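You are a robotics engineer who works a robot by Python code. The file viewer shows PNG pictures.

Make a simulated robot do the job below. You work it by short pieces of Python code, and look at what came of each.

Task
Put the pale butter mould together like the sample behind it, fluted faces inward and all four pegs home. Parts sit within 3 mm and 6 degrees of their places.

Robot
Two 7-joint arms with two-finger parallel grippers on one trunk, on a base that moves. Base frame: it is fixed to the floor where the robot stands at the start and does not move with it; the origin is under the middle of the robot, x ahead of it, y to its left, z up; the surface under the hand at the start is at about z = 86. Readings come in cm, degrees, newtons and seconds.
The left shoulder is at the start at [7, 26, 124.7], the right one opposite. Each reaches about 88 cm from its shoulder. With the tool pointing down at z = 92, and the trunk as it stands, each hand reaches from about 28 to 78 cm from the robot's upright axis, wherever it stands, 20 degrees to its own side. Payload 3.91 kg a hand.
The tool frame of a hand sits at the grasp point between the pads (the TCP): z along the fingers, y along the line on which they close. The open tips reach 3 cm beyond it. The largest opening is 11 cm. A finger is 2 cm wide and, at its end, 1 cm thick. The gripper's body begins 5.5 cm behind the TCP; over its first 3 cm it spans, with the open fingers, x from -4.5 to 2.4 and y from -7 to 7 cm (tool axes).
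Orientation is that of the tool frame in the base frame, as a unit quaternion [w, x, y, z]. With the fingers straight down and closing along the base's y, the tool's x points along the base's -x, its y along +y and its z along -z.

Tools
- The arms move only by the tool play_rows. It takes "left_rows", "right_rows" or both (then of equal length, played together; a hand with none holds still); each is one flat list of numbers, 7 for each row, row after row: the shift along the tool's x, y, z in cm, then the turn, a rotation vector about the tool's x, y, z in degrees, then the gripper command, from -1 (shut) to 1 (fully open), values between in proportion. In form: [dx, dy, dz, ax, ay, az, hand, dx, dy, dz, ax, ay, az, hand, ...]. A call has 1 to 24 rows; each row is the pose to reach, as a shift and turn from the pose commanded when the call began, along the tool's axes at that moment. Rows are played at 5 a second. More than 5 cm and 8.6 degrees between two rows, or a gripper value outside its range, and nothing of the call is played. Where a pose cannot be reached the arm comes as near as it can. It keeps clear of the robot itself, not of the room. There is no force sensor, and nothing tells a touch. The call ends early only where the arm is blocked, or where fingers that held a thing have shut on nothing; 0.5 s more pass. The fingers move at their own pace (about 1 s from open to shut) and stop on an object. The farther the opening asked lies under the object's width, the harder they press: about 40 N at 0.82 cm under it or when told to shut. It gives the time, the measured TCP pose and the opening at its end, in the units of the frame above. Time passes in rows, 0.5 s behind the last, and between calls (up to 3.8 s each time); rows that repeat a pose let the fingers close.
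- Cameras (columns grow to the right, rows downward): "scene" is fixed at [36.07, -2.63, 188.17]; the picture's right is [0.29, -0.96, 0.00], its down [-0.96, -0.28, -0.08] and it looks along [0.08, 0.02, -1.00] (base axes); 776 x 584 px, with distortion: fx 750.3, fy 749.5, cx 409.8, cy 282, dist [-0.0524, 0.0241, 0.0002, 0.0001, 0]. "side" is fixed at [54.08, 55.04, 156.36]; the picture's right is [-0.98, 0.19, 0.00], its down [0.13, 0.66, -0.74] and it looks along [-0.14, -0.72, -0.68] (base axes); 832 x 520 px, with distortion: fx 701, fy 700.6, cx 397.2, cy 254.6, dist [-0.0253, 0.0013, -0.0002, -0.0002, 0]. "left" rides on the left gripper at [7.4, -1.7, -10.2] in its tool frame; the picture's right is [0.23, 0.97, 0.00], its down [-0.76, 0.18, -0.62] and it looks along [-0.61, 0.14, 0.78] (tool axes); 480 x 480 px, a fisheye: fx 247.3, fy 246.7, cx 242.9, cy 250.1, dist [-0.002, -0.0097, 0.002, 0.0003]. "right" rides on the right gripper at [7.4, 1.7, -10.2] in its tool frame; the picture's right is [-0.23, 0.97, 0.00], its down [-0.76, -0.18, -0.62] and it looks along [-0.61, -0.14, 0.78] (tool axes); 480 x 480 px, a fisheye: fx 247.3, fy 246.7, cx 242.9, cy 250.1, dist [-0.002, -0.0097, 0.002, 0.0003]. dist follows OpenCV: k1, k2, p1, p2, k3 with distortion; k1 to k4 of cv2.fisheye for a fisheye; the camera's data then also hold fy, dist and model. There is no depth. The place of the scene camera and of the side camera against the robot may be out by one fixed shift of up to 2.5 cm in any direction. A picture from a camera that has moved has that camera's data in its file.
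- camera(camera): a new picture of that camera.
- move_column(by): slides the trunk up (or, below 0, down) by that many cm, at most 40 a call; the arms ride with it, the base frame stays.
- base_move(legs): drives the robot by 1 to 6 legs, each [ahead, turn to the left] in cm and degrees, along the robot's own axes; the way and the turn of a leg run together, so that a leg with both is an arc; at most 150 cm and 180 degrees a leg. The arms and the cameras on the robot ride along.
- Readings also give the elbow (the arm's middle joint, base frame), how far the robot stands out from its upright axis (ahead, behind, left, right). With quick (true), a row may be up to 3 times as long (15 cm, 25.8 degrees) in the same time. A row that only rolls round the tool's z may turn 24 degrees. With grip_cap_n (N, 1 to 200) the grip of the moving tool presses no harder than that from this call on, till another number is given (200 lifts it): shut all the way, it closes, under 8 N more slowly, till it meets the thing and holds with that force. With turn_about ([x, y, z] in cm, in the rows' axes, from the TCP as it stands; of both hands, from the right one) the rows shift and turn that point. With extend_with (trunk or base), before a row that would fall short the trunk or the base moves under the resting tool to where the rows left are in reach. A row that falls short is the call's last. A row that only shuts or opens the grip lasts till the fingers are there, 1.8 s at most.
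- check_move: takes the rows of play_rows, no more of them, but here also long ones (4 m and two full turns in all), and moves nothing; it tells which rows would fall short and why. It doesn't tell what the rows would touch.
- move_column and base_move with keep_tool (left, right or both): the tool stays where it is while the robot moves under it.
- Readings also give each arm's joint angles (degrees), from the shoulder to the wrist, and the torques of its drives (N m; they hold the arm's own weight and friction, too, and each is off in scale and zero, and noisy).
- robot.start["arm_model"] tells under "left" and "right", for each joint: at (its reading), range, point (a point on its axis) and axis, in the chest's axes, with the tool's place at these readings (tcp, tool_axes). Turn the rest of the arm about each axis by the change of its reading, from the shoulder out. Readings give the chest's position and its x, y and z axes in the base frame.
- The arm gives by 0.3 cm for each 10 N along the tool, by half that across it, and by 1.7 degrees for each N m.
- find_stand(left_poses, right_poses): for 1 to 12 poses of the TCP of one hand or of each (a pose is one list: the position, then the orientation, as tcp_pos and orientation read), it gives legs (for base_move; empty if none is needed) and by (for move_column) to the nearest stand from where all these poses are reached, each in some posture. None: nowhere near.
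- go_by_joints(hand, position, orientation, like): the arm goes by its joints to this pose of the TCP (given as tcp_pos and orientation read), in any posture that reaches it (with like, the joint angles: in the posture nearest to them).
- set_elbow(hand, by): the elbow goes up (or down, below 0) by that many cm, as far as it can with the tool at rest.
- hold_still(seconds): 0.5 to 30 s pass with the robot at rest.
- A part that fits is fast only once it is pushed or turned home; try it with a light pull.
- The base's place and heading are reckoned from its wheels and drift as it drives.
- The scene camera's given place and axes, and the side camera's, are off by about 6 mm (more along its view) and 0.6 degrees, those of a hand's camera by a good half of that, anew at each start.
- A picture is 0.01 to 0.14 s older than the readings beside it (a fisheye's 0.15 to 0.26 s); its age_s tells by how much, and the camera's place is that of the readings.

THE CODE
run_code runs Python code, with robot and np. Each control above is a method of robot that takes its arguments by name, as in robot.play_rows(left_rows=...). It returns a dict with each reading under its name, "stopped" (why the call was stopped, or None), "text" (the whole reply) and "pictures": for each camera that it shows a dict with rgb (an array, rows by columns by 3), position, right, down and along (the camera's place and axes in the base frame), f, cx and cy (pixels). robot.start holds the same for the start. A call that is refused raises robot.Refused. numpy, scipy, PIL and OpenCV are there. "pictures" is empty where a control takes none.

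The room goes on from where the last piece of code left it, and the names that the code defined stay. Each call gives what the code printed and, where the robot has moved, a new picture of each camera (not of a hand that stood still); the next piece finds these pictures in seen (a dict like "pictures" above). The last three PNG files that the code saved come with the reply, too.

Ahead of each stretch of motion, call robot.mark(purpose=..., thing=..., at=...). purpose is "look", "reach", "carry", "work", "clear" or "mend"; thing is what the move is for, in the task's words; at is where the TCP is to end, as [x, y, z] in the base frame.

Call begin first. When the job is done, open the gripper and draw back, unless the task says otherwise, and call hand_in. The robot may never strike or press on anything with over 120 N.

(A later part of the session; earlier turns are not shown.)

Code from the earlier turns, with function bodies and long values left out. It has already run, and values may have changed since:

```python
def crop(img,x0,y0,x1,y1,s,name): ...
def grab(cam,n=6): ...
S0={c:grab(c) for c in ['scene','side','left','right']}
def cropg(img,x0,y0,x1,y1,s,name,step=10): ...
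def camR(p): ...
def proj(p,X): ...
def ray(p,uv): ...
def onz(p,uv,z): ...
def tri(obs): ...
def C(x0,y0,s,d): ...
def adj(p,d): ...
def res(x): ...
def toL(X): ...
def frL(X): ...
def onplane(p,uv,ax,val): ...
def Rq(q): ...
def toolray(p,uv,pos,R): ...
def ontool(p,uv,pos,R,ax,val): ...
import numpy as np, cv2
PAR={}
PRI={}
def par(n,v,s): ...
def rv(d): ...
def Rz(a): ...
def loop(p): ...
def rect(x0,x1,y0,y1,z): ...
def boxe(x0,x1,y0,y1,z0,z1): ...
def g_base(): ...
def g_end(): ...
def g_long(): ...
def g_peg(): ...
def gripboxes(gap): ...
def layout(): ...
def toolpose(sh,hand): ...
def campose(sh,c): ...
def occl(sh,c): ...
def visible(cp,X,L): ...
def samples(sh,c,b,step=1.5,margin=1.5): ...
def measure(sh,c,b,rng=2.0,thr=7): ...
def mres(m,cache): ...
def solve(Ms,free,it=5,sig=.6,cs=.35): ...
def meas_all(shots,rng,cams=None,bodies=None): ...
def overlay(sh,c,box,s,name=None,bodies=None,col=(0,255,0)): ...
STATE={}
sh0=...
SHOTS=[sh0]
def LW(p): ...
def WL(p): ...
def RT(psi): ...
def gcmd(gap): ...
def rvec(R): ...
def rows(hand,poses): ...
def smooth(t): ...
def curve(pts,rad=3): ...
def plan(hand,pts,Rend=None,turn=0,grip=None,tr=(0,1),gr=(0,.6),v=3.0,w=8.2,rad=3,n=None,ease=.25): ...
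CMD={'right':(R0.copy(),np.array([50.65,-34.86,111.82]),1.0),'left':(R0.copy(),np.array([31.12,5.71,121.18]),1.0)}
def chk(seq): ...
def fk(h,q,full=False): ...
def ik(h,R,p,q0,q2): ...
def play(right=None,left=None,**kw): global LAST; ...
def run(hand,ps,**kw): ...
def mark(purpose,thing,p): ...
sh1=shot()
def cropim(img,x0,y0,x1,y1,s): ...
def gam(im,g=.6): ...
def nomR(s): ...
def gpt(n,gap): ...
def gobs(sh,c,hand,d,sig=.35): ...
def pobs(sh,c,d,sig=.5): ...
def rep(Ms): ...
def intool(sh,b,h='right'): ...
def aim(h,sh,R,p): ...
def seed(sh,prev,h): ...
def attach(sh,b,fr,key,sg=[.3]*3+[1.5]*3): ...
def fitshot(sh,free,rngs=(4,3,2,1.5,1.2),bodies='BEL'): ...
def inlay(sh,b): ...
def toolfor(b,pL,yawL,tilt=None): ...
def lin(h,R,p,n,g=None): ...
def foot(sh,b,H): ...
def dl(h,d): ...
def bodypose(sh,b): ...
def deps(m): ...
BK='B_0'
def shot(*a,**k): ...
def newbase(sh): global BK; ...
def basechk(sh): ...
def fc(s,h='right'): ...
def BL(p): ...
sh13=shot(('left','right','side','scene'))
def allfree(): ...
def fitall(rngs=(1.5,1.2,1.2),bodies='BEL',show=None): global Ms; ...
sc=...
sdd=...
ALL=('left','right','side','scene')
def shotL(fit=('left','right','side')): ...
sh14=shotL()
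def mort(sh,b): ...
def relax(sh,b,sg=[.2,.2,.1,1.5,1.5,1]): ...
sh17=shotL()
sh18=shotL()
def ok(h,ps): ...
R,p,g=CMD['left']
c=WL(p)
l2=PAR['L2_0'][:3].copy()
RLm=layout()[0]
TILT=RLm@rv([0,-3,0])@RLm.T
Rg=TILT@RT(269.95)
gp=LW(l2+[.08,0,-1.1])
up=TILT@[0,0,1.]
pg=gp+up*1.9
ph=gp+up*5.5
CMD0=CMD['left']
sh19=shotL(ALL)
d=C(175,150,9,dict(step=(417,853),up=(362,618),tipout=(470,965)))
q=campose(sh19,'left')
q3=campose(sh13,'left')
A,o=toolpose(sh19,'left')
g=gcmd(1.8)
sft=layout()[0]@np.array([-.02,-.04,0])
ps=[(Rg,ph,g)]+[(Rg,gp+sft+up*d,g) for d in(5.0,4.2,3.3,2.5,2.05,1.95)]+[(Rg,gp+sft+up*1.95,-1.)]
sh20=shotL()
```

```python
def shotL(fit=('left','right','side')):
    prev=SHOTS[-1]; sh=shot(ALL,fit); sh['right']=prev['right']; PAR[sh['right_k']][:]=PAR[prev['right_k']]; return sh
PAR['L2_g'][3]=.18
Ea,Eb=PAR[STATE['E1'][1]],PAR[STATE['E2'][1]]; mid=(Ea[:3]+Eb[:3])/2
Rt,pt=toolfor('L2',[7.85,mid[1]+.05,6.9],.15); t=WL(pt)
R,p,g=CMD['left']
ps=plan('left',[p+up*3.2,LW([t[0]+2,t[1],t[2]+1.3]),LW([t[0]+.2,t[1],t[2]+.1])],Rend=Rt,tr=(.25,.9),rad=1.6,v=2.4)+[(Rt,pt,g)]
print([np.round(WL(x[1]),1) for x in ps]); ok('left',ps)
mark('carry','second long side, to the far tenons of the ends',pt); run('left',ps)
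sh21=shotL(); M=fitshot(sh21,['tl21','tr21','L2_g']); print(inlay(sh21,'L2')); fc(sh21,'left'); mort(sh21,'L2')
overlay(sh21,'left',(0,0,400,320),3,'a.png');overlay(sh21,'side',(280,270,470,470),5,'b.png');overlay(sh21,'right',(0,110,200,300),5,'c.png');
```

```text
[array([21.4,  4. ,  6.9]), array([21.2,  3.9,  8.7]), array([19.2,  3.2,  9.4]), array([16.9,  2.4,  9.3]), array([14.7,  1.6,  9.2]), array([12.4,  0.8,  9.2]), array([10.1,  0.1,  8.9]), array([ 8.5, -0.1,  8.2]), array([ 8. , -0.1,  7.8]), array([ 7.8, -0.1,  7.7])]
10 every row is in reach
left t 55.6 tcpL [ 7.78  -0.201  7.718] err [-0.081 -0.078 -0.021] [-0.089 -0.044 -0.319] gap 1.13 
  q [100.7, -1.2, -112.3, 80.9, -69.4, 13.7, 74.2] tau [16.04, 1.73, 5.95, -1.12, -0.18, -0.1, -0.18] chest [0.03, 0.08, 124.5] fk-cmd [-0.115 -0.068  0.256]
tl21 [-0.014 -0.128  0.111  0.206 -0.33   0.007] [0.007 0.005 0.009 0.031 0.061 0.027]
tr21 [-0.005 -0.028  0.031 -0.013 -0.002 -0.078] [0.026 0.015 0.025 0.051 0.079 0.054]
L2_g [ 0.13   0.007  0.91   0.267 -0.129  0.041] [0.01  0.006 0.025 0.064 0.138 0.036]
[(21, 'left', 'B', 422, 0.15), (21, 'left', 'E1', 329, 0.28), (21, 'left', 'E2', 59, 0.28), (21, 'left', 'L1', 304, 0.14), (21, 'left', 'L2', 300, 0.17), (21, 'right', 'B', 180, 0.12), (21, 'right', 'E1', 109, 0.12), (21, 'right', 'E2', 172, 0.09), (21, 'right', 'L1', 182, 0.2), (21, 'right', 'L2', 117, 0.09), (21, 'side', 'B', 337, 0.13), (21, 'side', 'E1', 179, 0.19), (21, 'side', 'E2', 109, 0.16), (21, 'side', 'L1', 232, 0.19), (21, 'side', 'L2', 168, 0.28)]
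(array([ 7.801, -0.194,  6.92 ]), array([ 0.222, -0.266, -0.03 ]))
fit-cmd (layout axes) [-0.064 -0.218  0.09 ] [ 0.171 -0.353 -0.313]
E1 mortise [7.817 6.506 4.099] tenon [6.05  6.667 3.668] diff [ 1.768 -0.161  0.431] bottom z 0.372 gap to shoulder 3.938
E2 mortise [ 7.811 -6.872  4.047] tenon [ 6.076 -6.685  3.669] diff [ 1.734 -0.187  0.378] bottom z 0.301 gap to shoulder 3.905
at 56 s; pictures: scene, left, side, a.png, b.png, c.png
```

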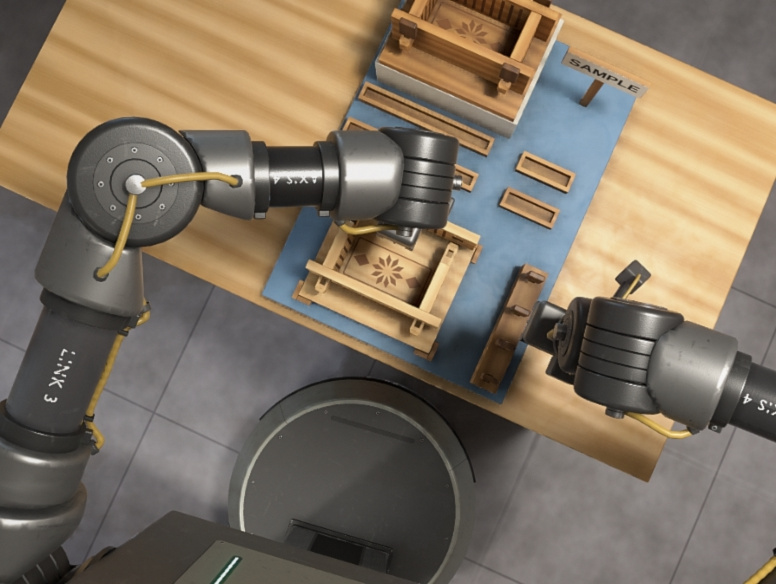

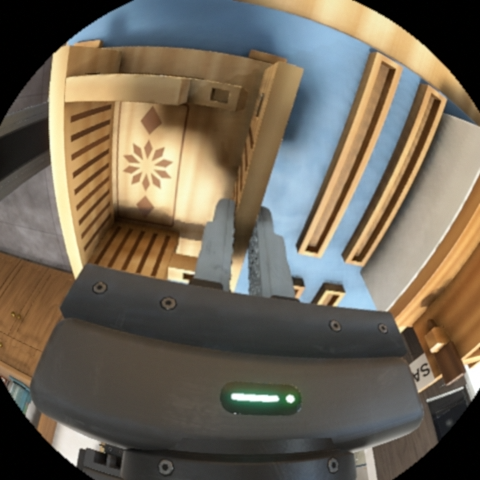

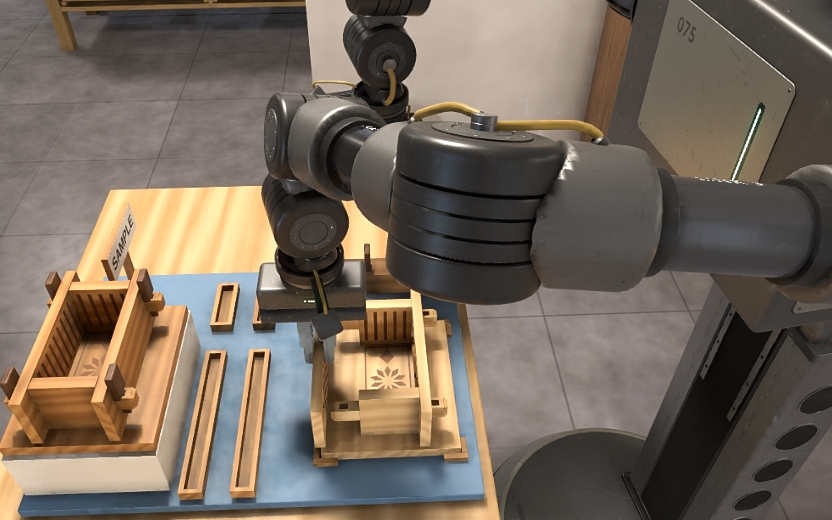

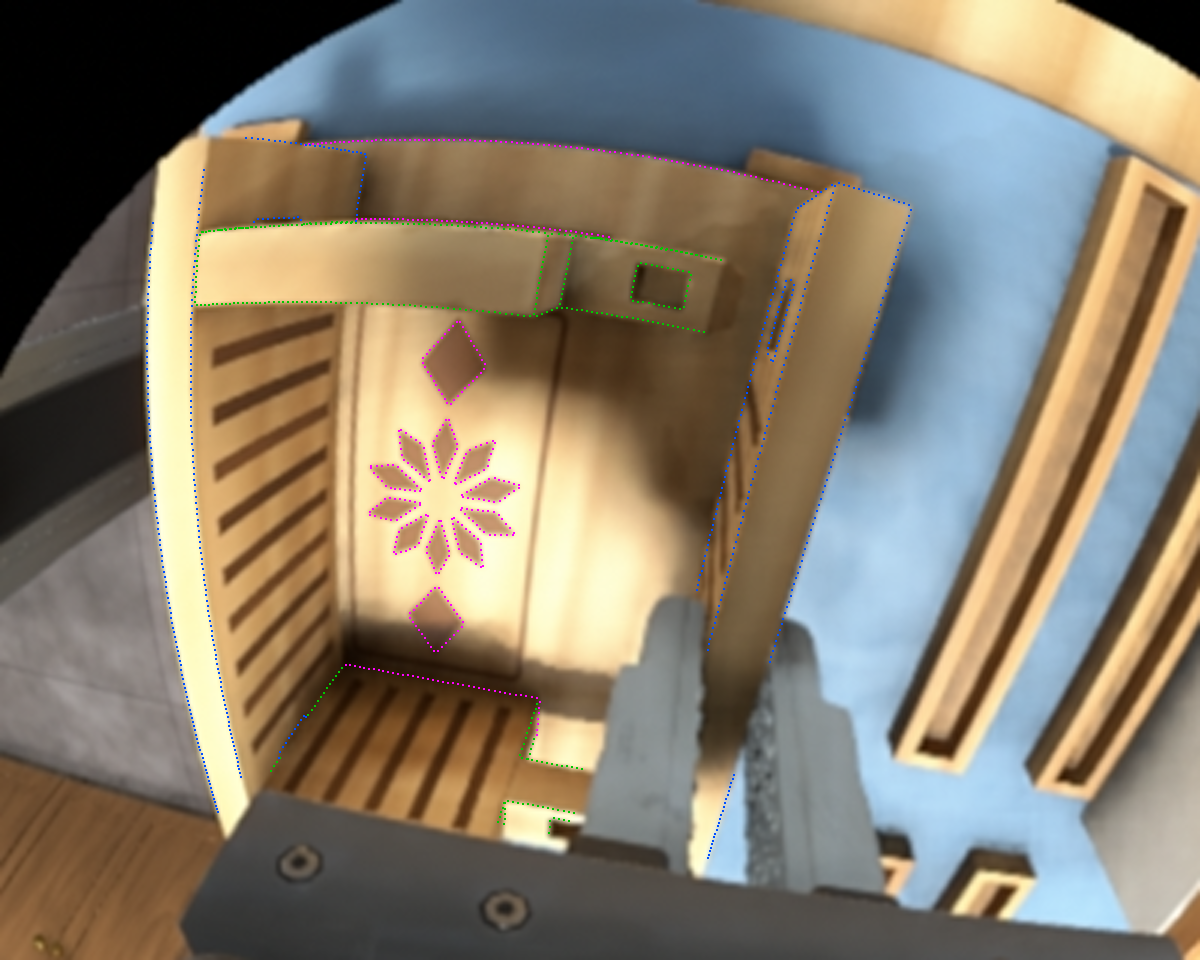

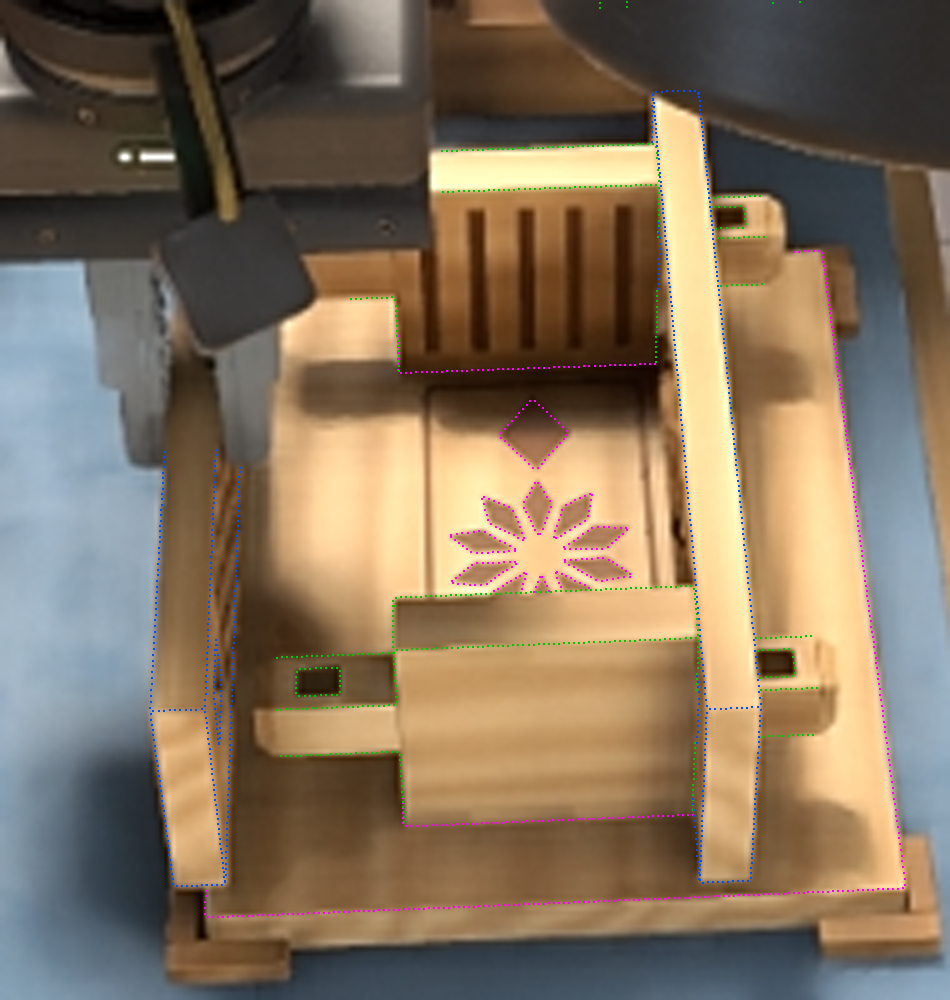

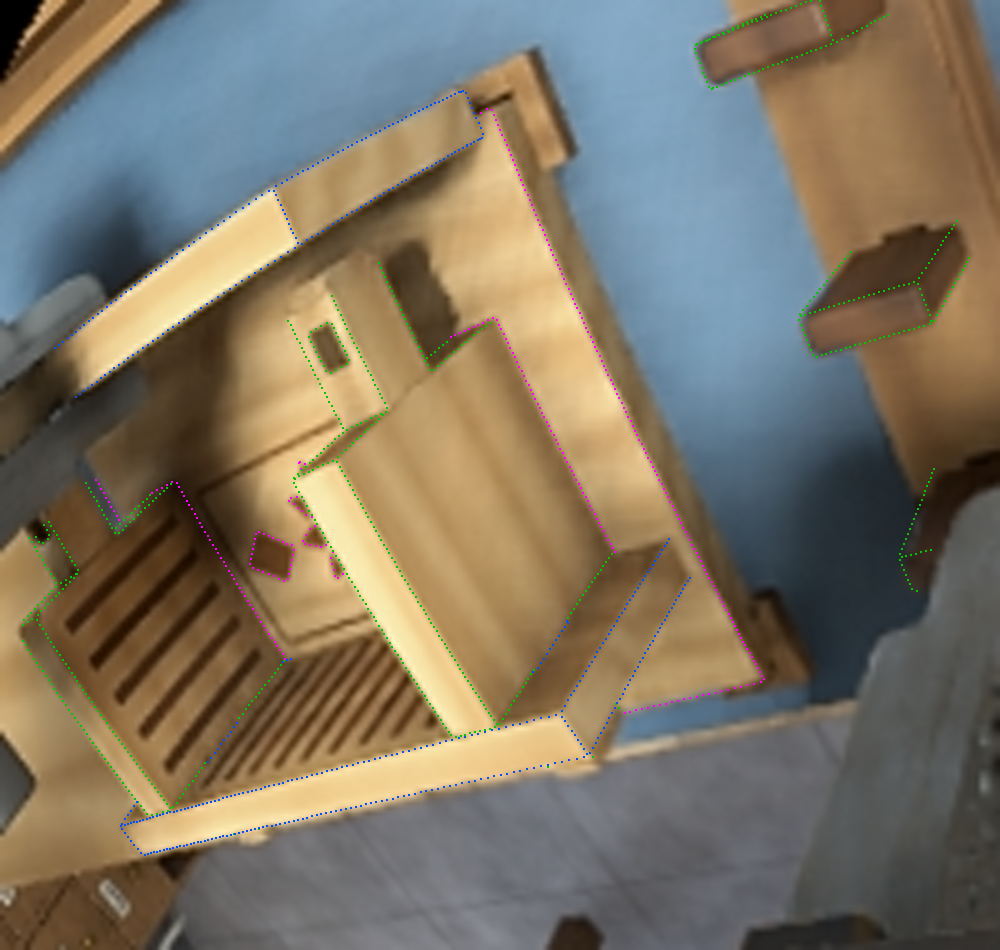

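```python
R,p,g=CMD['left']; RLm=layout()[0]; R2=RLm@rv([-.18,.1,.08])@RLm.T@R
mark('work','second long side, slide it onto the far tenons',LW([3.9,0,7.5]))
ps=[(R2,dl('left',d),g) for d in([-.12,.15,-.22],[-.3,.16,-.32])]
run('left',ps)
sh22=shotL(); seed(sh22,sh21,'left'); M=fitshot(sh22,['tl22','tr22'],(3,2,1.5,1.2)); print(inlay(sh22,'L2')); fc(sh22,'left'); mort(sh22,'L2')
```

```text
left t 56.3 tcpL [7.689 0.008 7.448] err [ 0.132 -0.06   0.029] [0.022 0.24  0.248] gap 1.13 
  q [100.3, -0.9, -112.3, 81.0, -69.4, 13.7, 74.5] tau [15.7, 1.75, 5.9, -0.83, -0.13, -0.15, -0.12] chest [0.02, 0.09, 124.51] fk-cmd [ 0.033 -0.059  0.258]
tl22 [-0.073 -0.07   0.082 -0.033 -0.299 -0.03 ] [0.007 0.005 0.009 0.031 0.06  0.026]
tr22 [ 0.03  -0.014  0.039 -0.039 -0.009 -0.033] [0.024 0.014 0.025 0.051 0.078 0.051]
[(22, 'left', 'B', 430, 0.18), (22, 'left', 'E1', 306, 0.31), (22, 'left', 'E2', 48, 0.27), (22, 'left', 'L1', 307, 0.11), (22, 'left', 'L2', 289, 0.18), (22, 'right', 'B', 181, 0.12), (22, 'right', 'E1', 107, 0.12), (22, 'right', 'E2', 180, 0.09), (22, 'right', 'L1', 184, 0.22), (22, 'right', 'L2', 116, 0.07), (22, 'side', 'B', 334, 0.13), (22, 'side', 'E1', 181, 0.19), (22, 'side', 'E2', 108, 0.14), (22, 'side', 'L1', 219, 0.18), (22, 'side', 'L2', 160, 0.27)]
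(array([7.635, 0.058, 6.62 ]), array([-0.132,  0.128,  0.58 ]))
fit-cmd (layout axes) [ 0.077 -0.12   0.111] [-0.003 -0.06   0.218]
E1 mortise [7.561 6.74  3.757] tenon [6.05  6.667 3.668] diff [1.511 0.073 0.09 ] bottom z 0.016 gap to shoulder 3.682
E2 mortise [ 7.696 -6.637  3.788] tenon [ 6.076 -6.685  3.669] diff [1.62  0.048 0.119] bottom z 0.058 gap to shoulder 3.791
at 56 s; pictures: scene, left, side
```

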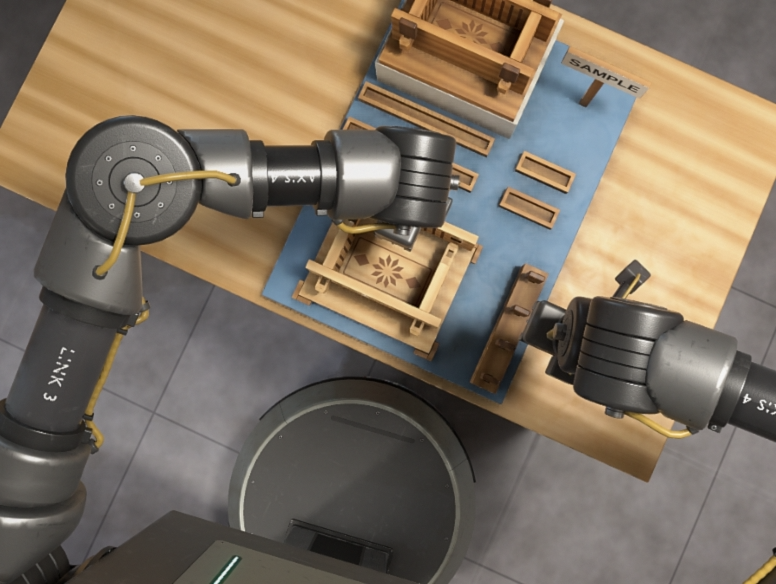

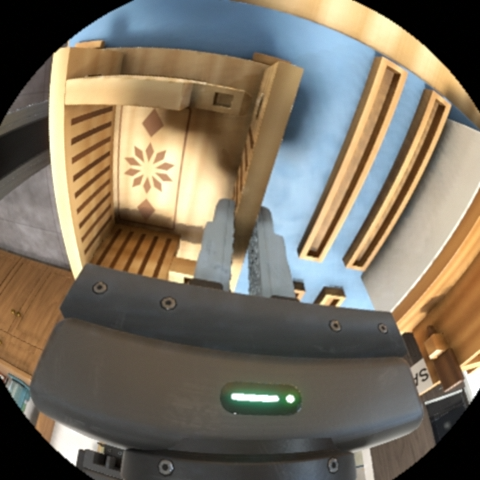

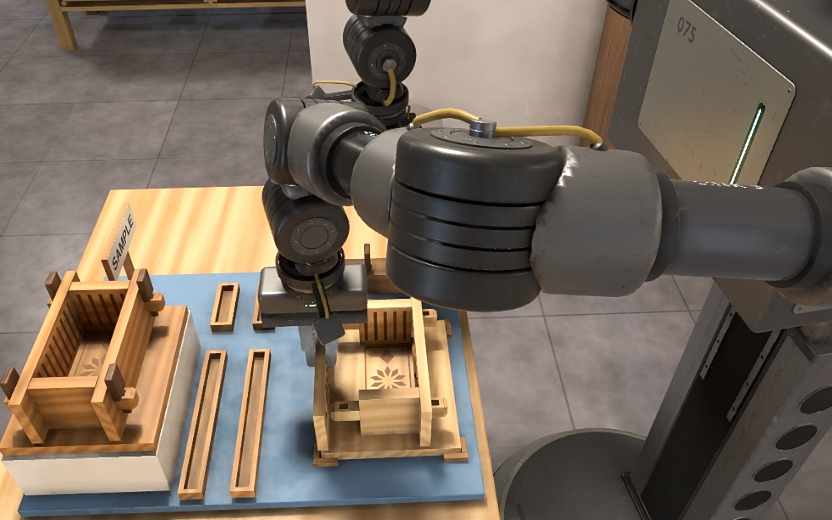

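```python
R,p,g=CMD['left']; R2=Rz(-.12)@R
ps=[(R2,dl('left',[-d,-.02,-.045]),g) for d in(.3,.6,.9,1.2,1.5,1.75)]
run('left',ps)
sh23=shotL(); seed(sh23,sh22,'left'); M=fitshot(sh23,['tl23','tr23',relax(sh23,'E1'),relax(sh23,'E2'),relax(sh23,'L1'),newbase(sh23)],(3,2,1.5,1.2)); print(inlay(sh23,'L2')); fc(sh23,'left'); mort(sh23,'L2'); mort(sh23,'L1')
overlay(sh23,'left',(0,0,400,320),3,'a.png');overlay(sh23,'side',(280,270,470,470),5,'b.png');
```

```text
left t 57.7 tcpL [ 5.85  -0.13   7.578] err [ 0.027 -0.164  0.204] [0.01  0.078 0.368] gap 1.13 
  q [100.2, 0.5, -110.9, 86.2, -69.9, 11.5, 78.1] tau [14.16, 0.3, 5.16, 0.09, -0.25, 0.21, -0.13] chest [-0.0, 0.07, 124.51] fk-cmd [ 0.022 -0.089  0.291]
tl23 [ 0.136  0.072 -0.096  0.042 -0.463  0.148] [0.009 0.011 0.014 0.067 0.072 0.048]
tr23 [ 0.036 -0.019  0.079 -0.091  0.037  0.08 ] [0.029 0.018 0.04  0.087 0.081 0.06 ]
E1_23 [-0.027  6.661  6.532  0.116 -0.367  0.724] [0.01  0.01  0.014 0.132 0.156 0.078]
E2_23 [ 0.084 -6.716  6.556  0.556 -0.09  -0.138] [0.016 0.014 0.015 0.337 0.17  0.196]
L1_23 [-3.793 -0.017  6.609  0.195  0.072  0.216] [0.007 0.011 0.015 0.108 0.077 0.053]
B_s23 [-0.044 -0.028  0.189] [0.005 0.007 0.052]
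[(23, 'left', 'B', 417, 0.18), (23, 'left', 'E1', 258, 0.24), (23, 'left', 'E2', 25, 0.26), (23, 'left', 'L1', 384, 0.1), (23, 'left', 'L2', 207, 0.23), (23, 'right', 'B', 223, 0.1), (23, 'right', 'E1', 64, 0.18), (23, 'right', 'E2', 169, 0.09), (23, 'right', 'L1', 202, 0.19), (23, 'right', 'L2', 168, 0.13), (23, 'side', 'B', 384, 0.14), (23, 'side', 'E1', 165, 0.19), (23, 'side', 'E2', 61, 0.1), (23, 'side', 'L1', 222, 0.16), (23, 'side', 'L2', 145, 0.55)]
(array([5.987, 0.092, 6.573]), array([-0.024, -0.186,  0.759]))
fit-cmd (layout axes) [ 0.175 -0.068  0.108] [ 0.106 -0.373  0.516]
E1 mortise [5.907 6.78  3.722] tenon [5.991 6.743 3.72 ] diff [-0.084  0.037  0.003] bottom z -0.015 gap to shoulder 2.087
E2 mortise [ 6.084 -6.597  3.728] tenon [ 6.089 -6.703  3.715] diff [-0.004  0.106  0.013] bottom z -0.007 gap to shoulder 2.167
E2 mortise [-3.772 -6.696  3.738] tenon [-5.911 -6.674  3.696] diff [ 2.14  -0.022  0.042] bottom z -0.006 gap to shoulder 0.031
E1 mortise [-3.822  6.682  3.784] tenon [-6.008  6.591  3.642] diff [2.186 0.091 0.141] bottom z 0.056 gap to shoulder -0.015
at 58 s; pictures: scene, left, side, a.png, b.png
```

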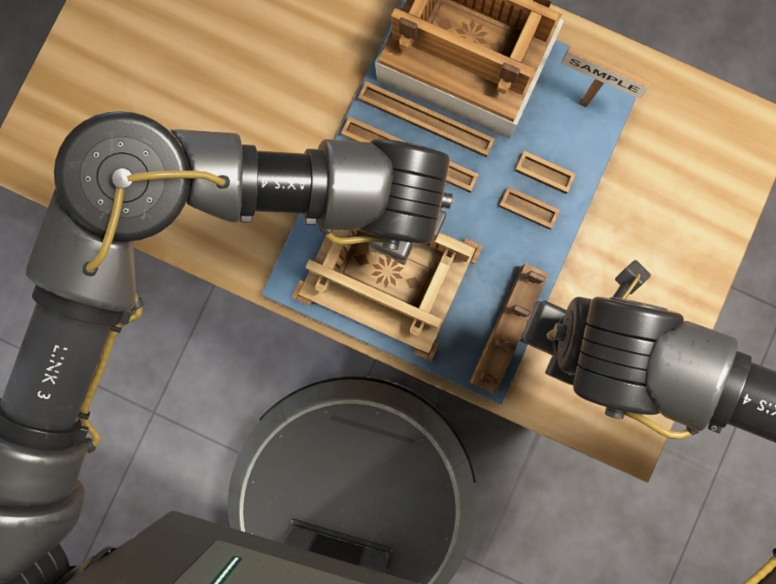

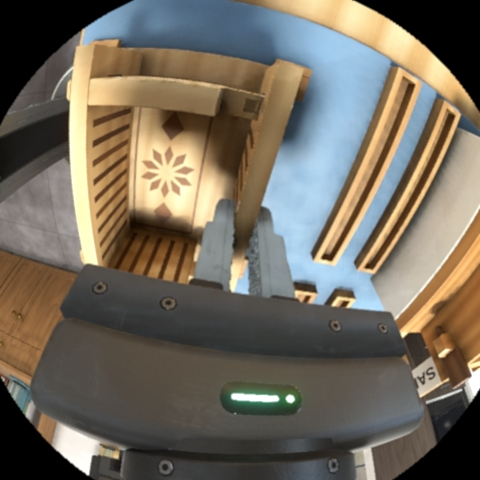

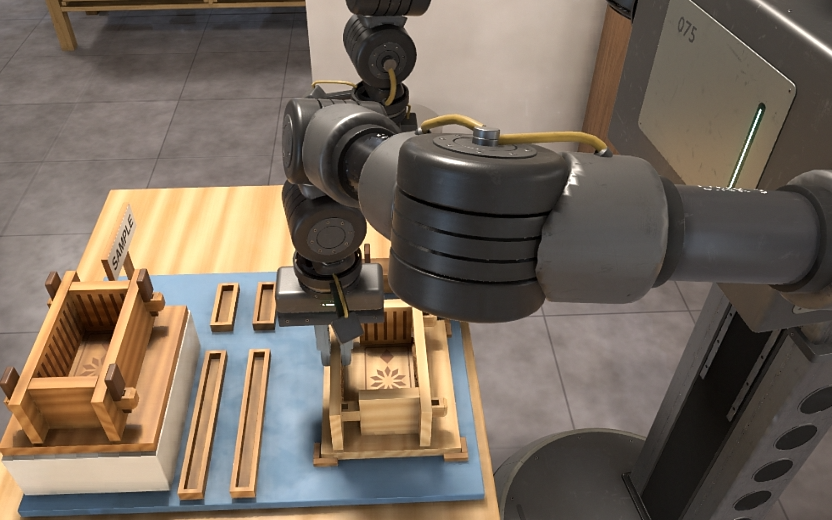

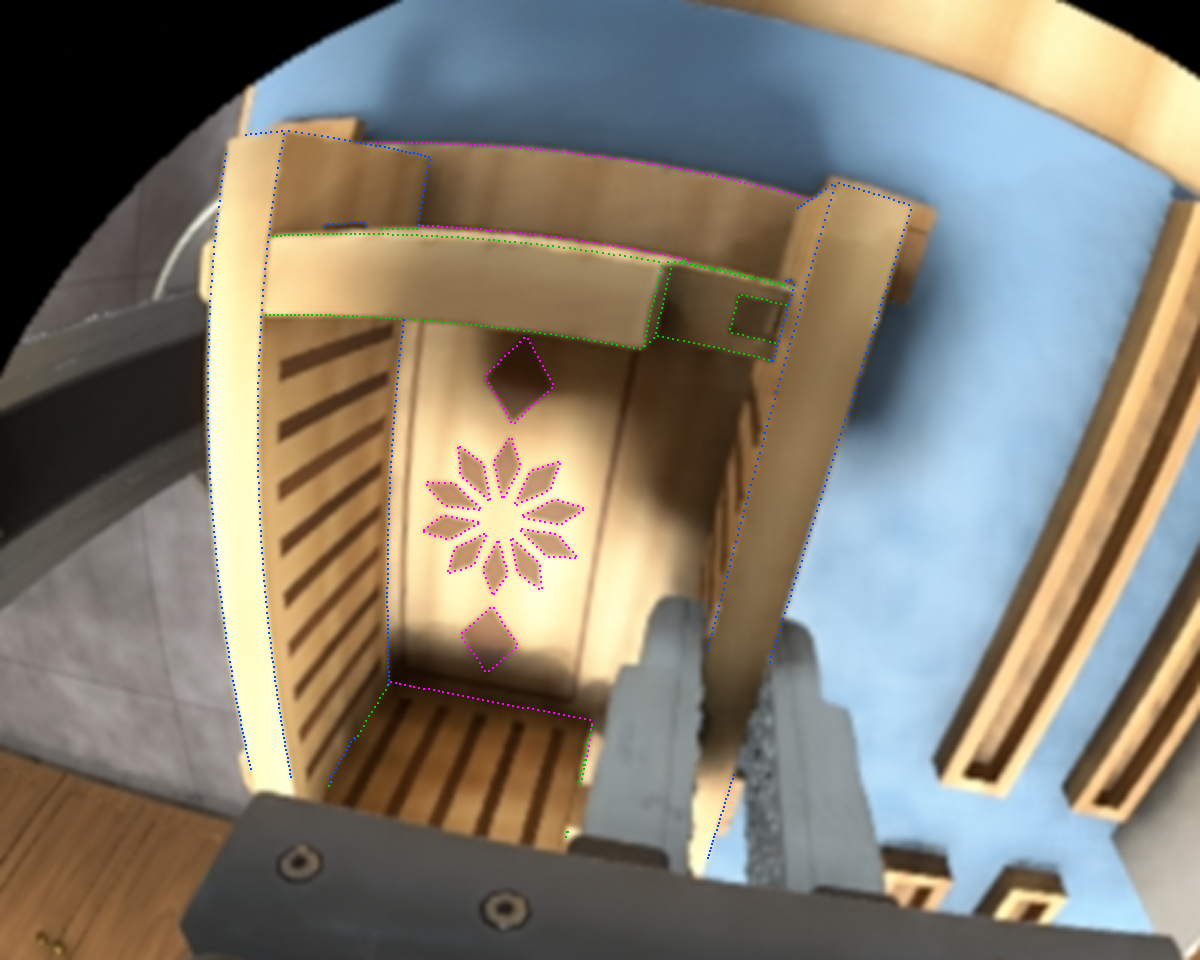

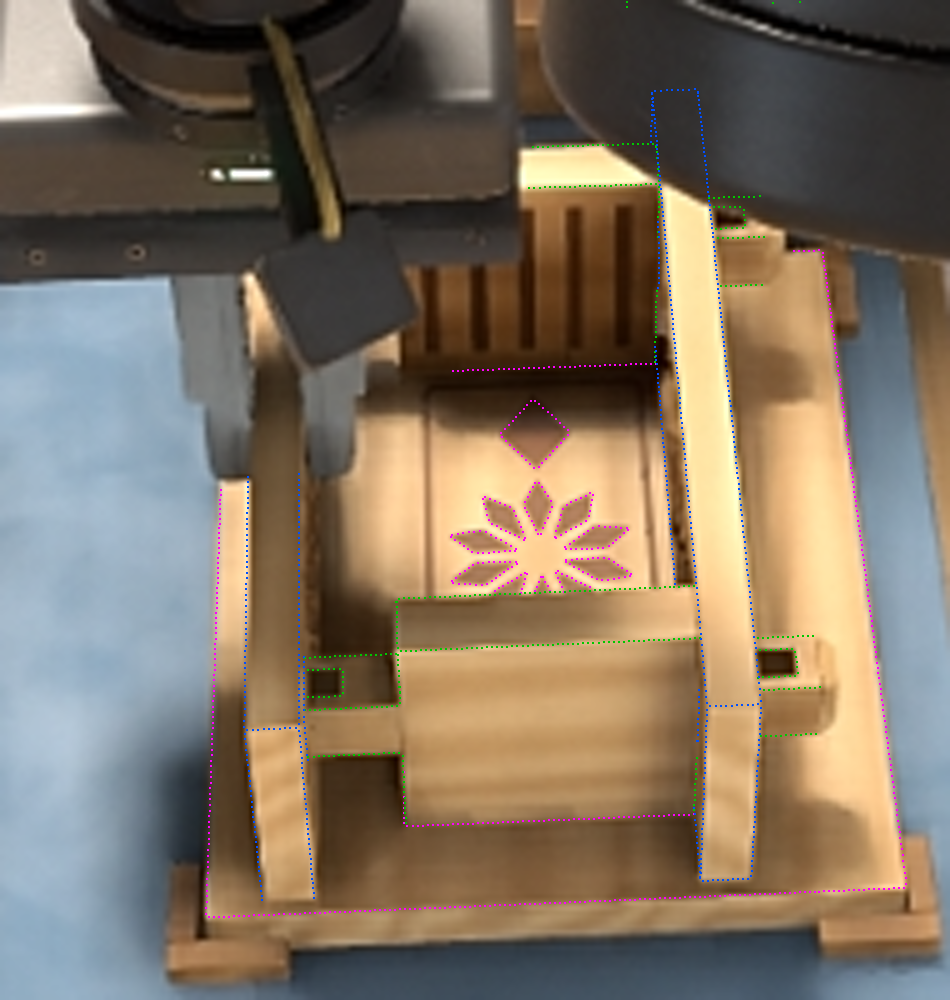

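```python
k=relax(sh23,'L2',[.1,.05,.1,1,1,.5])
M=fitshot(sh23,['tl23','tr23',k,'E1_23','E2_23','L1_23',BK],(2,1.5,1.2)); print(inlay(sh23,'L2')); fc(sh23,'left'); mort(sh23,'L2'); mort(sh23,'L1')
overlay(sh23,'left',(180,40,340,200),7,'a.png');overlay(sh23,'right',(0,110,160,240),7,'b.png');
```

```text
tl23 [ 0.161  0.084 -0.1   -0.022 -0.327  0.158] [0.01  0.012 0.015 0.073 0.08  0.05 ]
tr23 [ 0.016 -0.025  0.063 -0.05  -0.014  0.037] [0.032 0.02  0.041 0.088 0.087 0.063]
L2_23 [ 0.065 -0.027  0.791  0.047  0.785 -0.041] [0.019 0.008 0.033 0.093 0.199 0.048]
E1_23 [-0.013  6.672  6.539  0.045 -0.309  0.709] [0.011 0.011 0.015 0.135 0.156 0.08 ]
E2_23 [ 0.086 -6.719  6.555  0.554 -0.117 -0.142] [0.016 0.014 0.015 0.337 0.175 0.197]
L1_23 [-3.794 -0.008  6.596  0.158  0.11   0.199] [0.007 0.012 0.015 0.108 0.078 0.053]
B_s23 [-0.042 -0.027  0.201] [0.005 0.007 0.052]
[(23, 'left', 'B', 417, 0.17), (23, 'left', 'E1', 265, 0.27), (23, 'left', 'E2', 25, 0.26), (23, 'left', 'L1', 387, 0.1), (23, 'left', 'L2', 214, 0.33), (23, 'right', 'B', 209, 0.1), (23, 'right', 'E1', 62, 0.16), (23, 'right', 'E2', 169, 0.1), (23, 'right', 'L1', 197, 0.2), (23, 'right', 'L2', 150, 0.12), (23, 'side', 'B', 386, 0.14), (23, 'side', 'E1', 162, 0.19), (23, 'side', 'E2', 62, 0.12), (23, 'side', 'L1', 225, 0.16), (23, 'side', 'L2', 143, 0.45)]
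(array([5.973, 0.041, 6.687]), array([ 0.809, -0.274,  0.853]))
fit-cmd (layout axes) [ 0.197 -0.053  0.104] [ 0.023 -0.248  0.526]
E1 mortise [5.887 6.769 3.934] tenon [6.002 6.749 3.721] diff [-0.115  0.02   0.213] bottom z 0.233 gap to shoulder 2.056
E2 mortise [ 6.087 -6.607  3.746] tenon [ 6.092 -6.707  3.716] diff [-0.005  0.1    0.03 ] bottom z -0.025 gap to shoulder 2.166
E2 mortise [-3.776 -6.689  3.73 ] tenon [-5.908 -6.677  3.692] diff [ 2.132 -0.012  0.038] bottom z -0.013 gap to shoulder 0.039
E1 mortise [-3.822  6.689  3.766] tenon [-5.997  6.6    3.656] diff [2.175 0.089 0.11 ] bottom z 0.037 gap to shoulder -0.004
at 58 s; pictures: a.png, b.png
```

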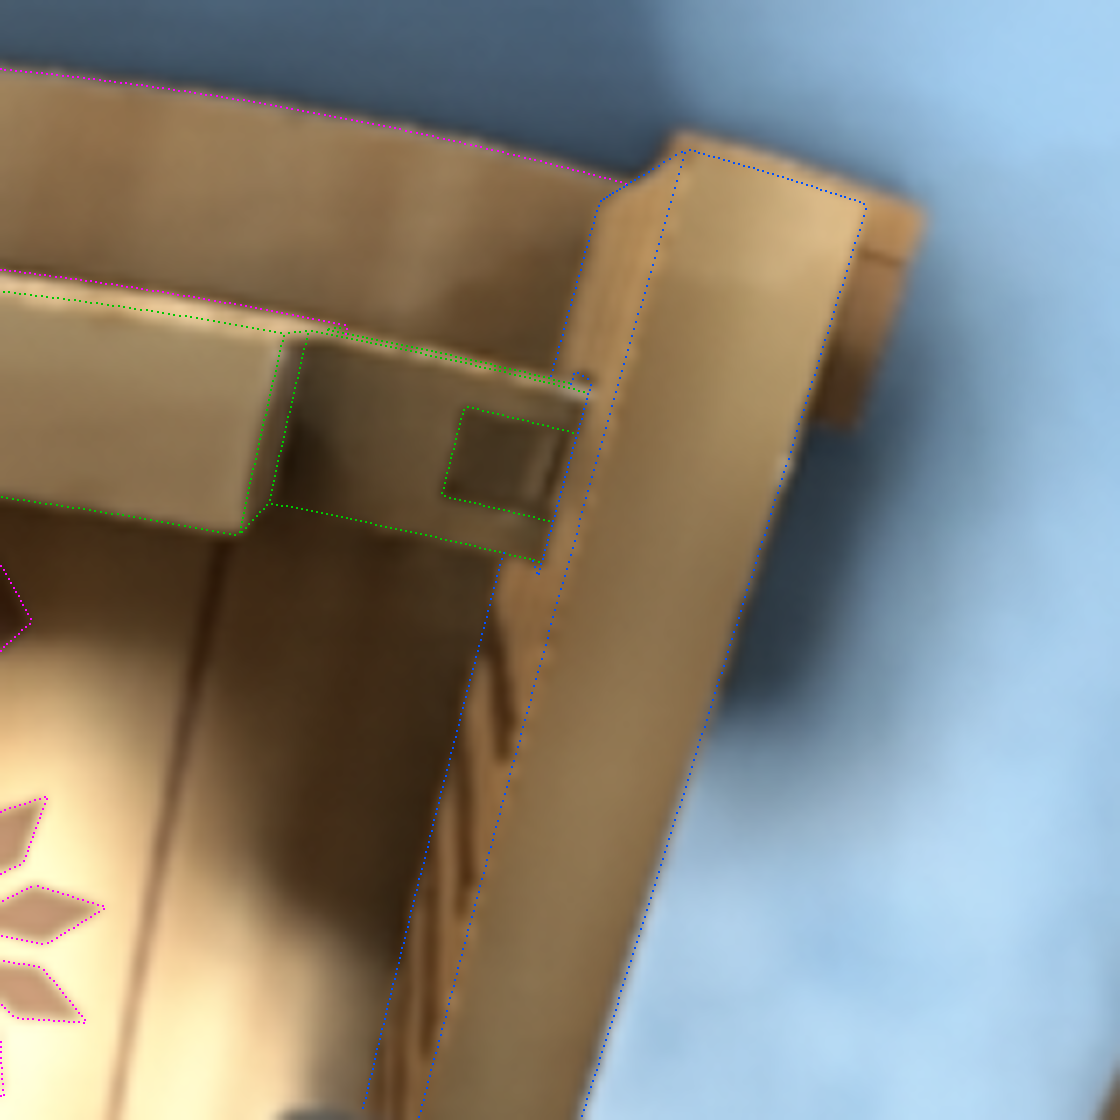

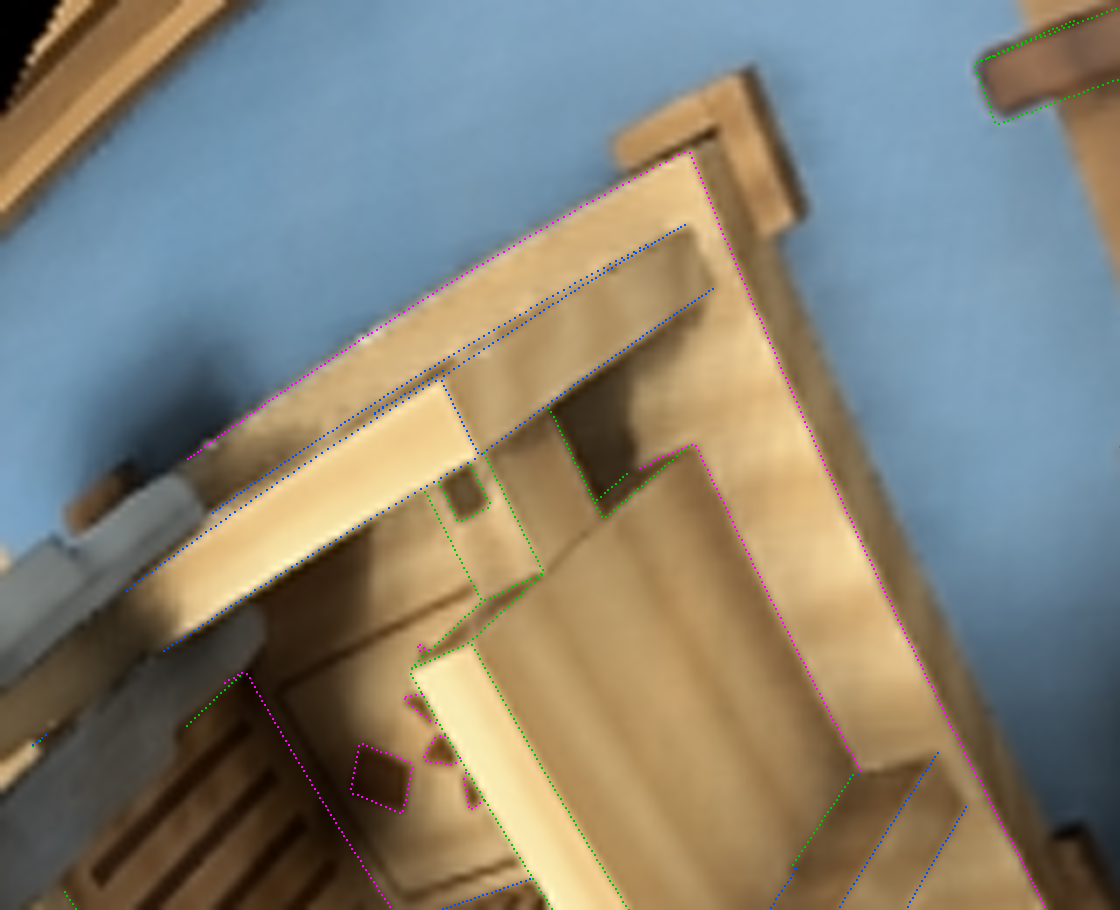

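```python
STATE['L2']=sh23['state']['L2']=sh22['state']['L2']
R,p,g=CMD['left']; R2=Rz(-.2)@R
ps=[(R2,dl('left',[-d,-.07,.025]),g) for d in(.3,.75,1.25,1.7,1.95,2.06)]
run('left',ps)
sh24=shotL(); seed(sh24,sh23,'left'); M=fitshot(sh24,['tl24','tr24',relax(sh24,'E1'),relax(sh24,'E2'),relax(sh24,'L1'),newbase(sh24)],(3,2,1.5,1.2)); print(inlay(sh24,'L2')); fc(sh24,'left'); mort(sh24,'L2'); mort(sh24,'L1')
overlay(sh24,'left',(40,0,400,320),3,'a.png',bodies='B');overlay(sh24,'side',(280,270,470,470),5,'b.png');overlay(sh24,'right',(0,110,180,290),6,'c.png',bodies='B');
```

```text
left t 59.1 tcpL [ 3.816 -0.045  7.448] err [ 0.075 -0.015  0.049] [-0.001 -0.083  0.083] gap 1.13 
  q [100.6, 1.7, -110.7, 92.1, -69.2, 9.6, 82.0] tau [13.03, 1.17, 4.66, 0.33, -0.02, 0.43, -0.12] chest [0.06, 0.02, 124.72] fk-cmd [ 0.099 -0.016  0.143]
tl24 [ 0.084 -0.049  0.037 -0.094 -0.377  0.08 ] [0.008 0.011 0.01  0.07  0.063 0.044]
tr24 [-0.01  -0.047  0.09  -0.067 -0.086  0.018] [0.029 0.019 0.042 0.092 0.078 0.059]
E1_24 [-0.036  6.669  6.555  0.008 -0.751  0.641] [0.01  0.012 0.016 0.149 0.181 0.075]
E2_24 [ 0.079 -6.711  6.561  0.689  0.013 -0.037] [0.021 0.019 0.017 0.403 0.17  0.161]
L1_24 [-3.821 -0.002  6.585  0.077 -0.035  0.24 ] [0.007 0.011 0.016 0.115 0.073 0.053]
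B_s24 [-0.041 -0.022  0.244] [0.005 0.007 0.046]
[(24, 'left', 'B', 480, 0.18), (24, 'left', 'E1', 215, 0.16), (24, 'left', 'E2', 21, 0.25), (24, 'left', 'L1', 384, 0.14), (24, 'left', 'L2', 181, 0.2), (24, 'right', 'B', 217, 0.1), (24, 'right', 'E1', 40, 0.24), (24, 'right', 'E2', 135, 0.09), (24, 'right', 'L1', 194, 0.19), (24, 'right', 'L2', 153, 0.11), (24, 'side', 'B', 378, 0.15), (24, 'side', 'E1', 154, 0.31), (24, 'side', 'E2', 18, 0.16), (24, 'side', 'L1', 216, 0.17), (24, 'side', 'L2', 119, 0.35)]
(array([3.921, 0.048, 6.575]), array([-0.156, -0.281,  0.205]))
fit-cmd (layout axes) [ 0.166 -0.04   0.086] [-0.028 -0.469  0.163]
E1 mortise [3.911 6.73  3.709] tenon [6.    6.737 3.784] diff [-2.089 -0.007 -0.074] bottom z -0.034 gap to shoulder 0.082
E2 mortise [ 3.959 -6.649  3.746] tenon [ 6.078 -6.681  3.709] diff [-2.119  0.032  0.037] bottom z 0.016 gap to shoulder 0.052
E2 mortise [-3.791 -6.687  3.729] tenon [-5.922 -6.673  3.712] diff [ 2.131 -0.014  0.017] bottom z -0.011 gap to shoulder 0.04
E1 mortise [-3.847  6.691  3.747] tenon [-5.998  6.603  3.626] diff [2.15  0.089 0.12 ] bottom z 0.014 gap to shoulder 0.021
at 59 s; pictures: scene, left, side, a.png, b.png, c.png
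```

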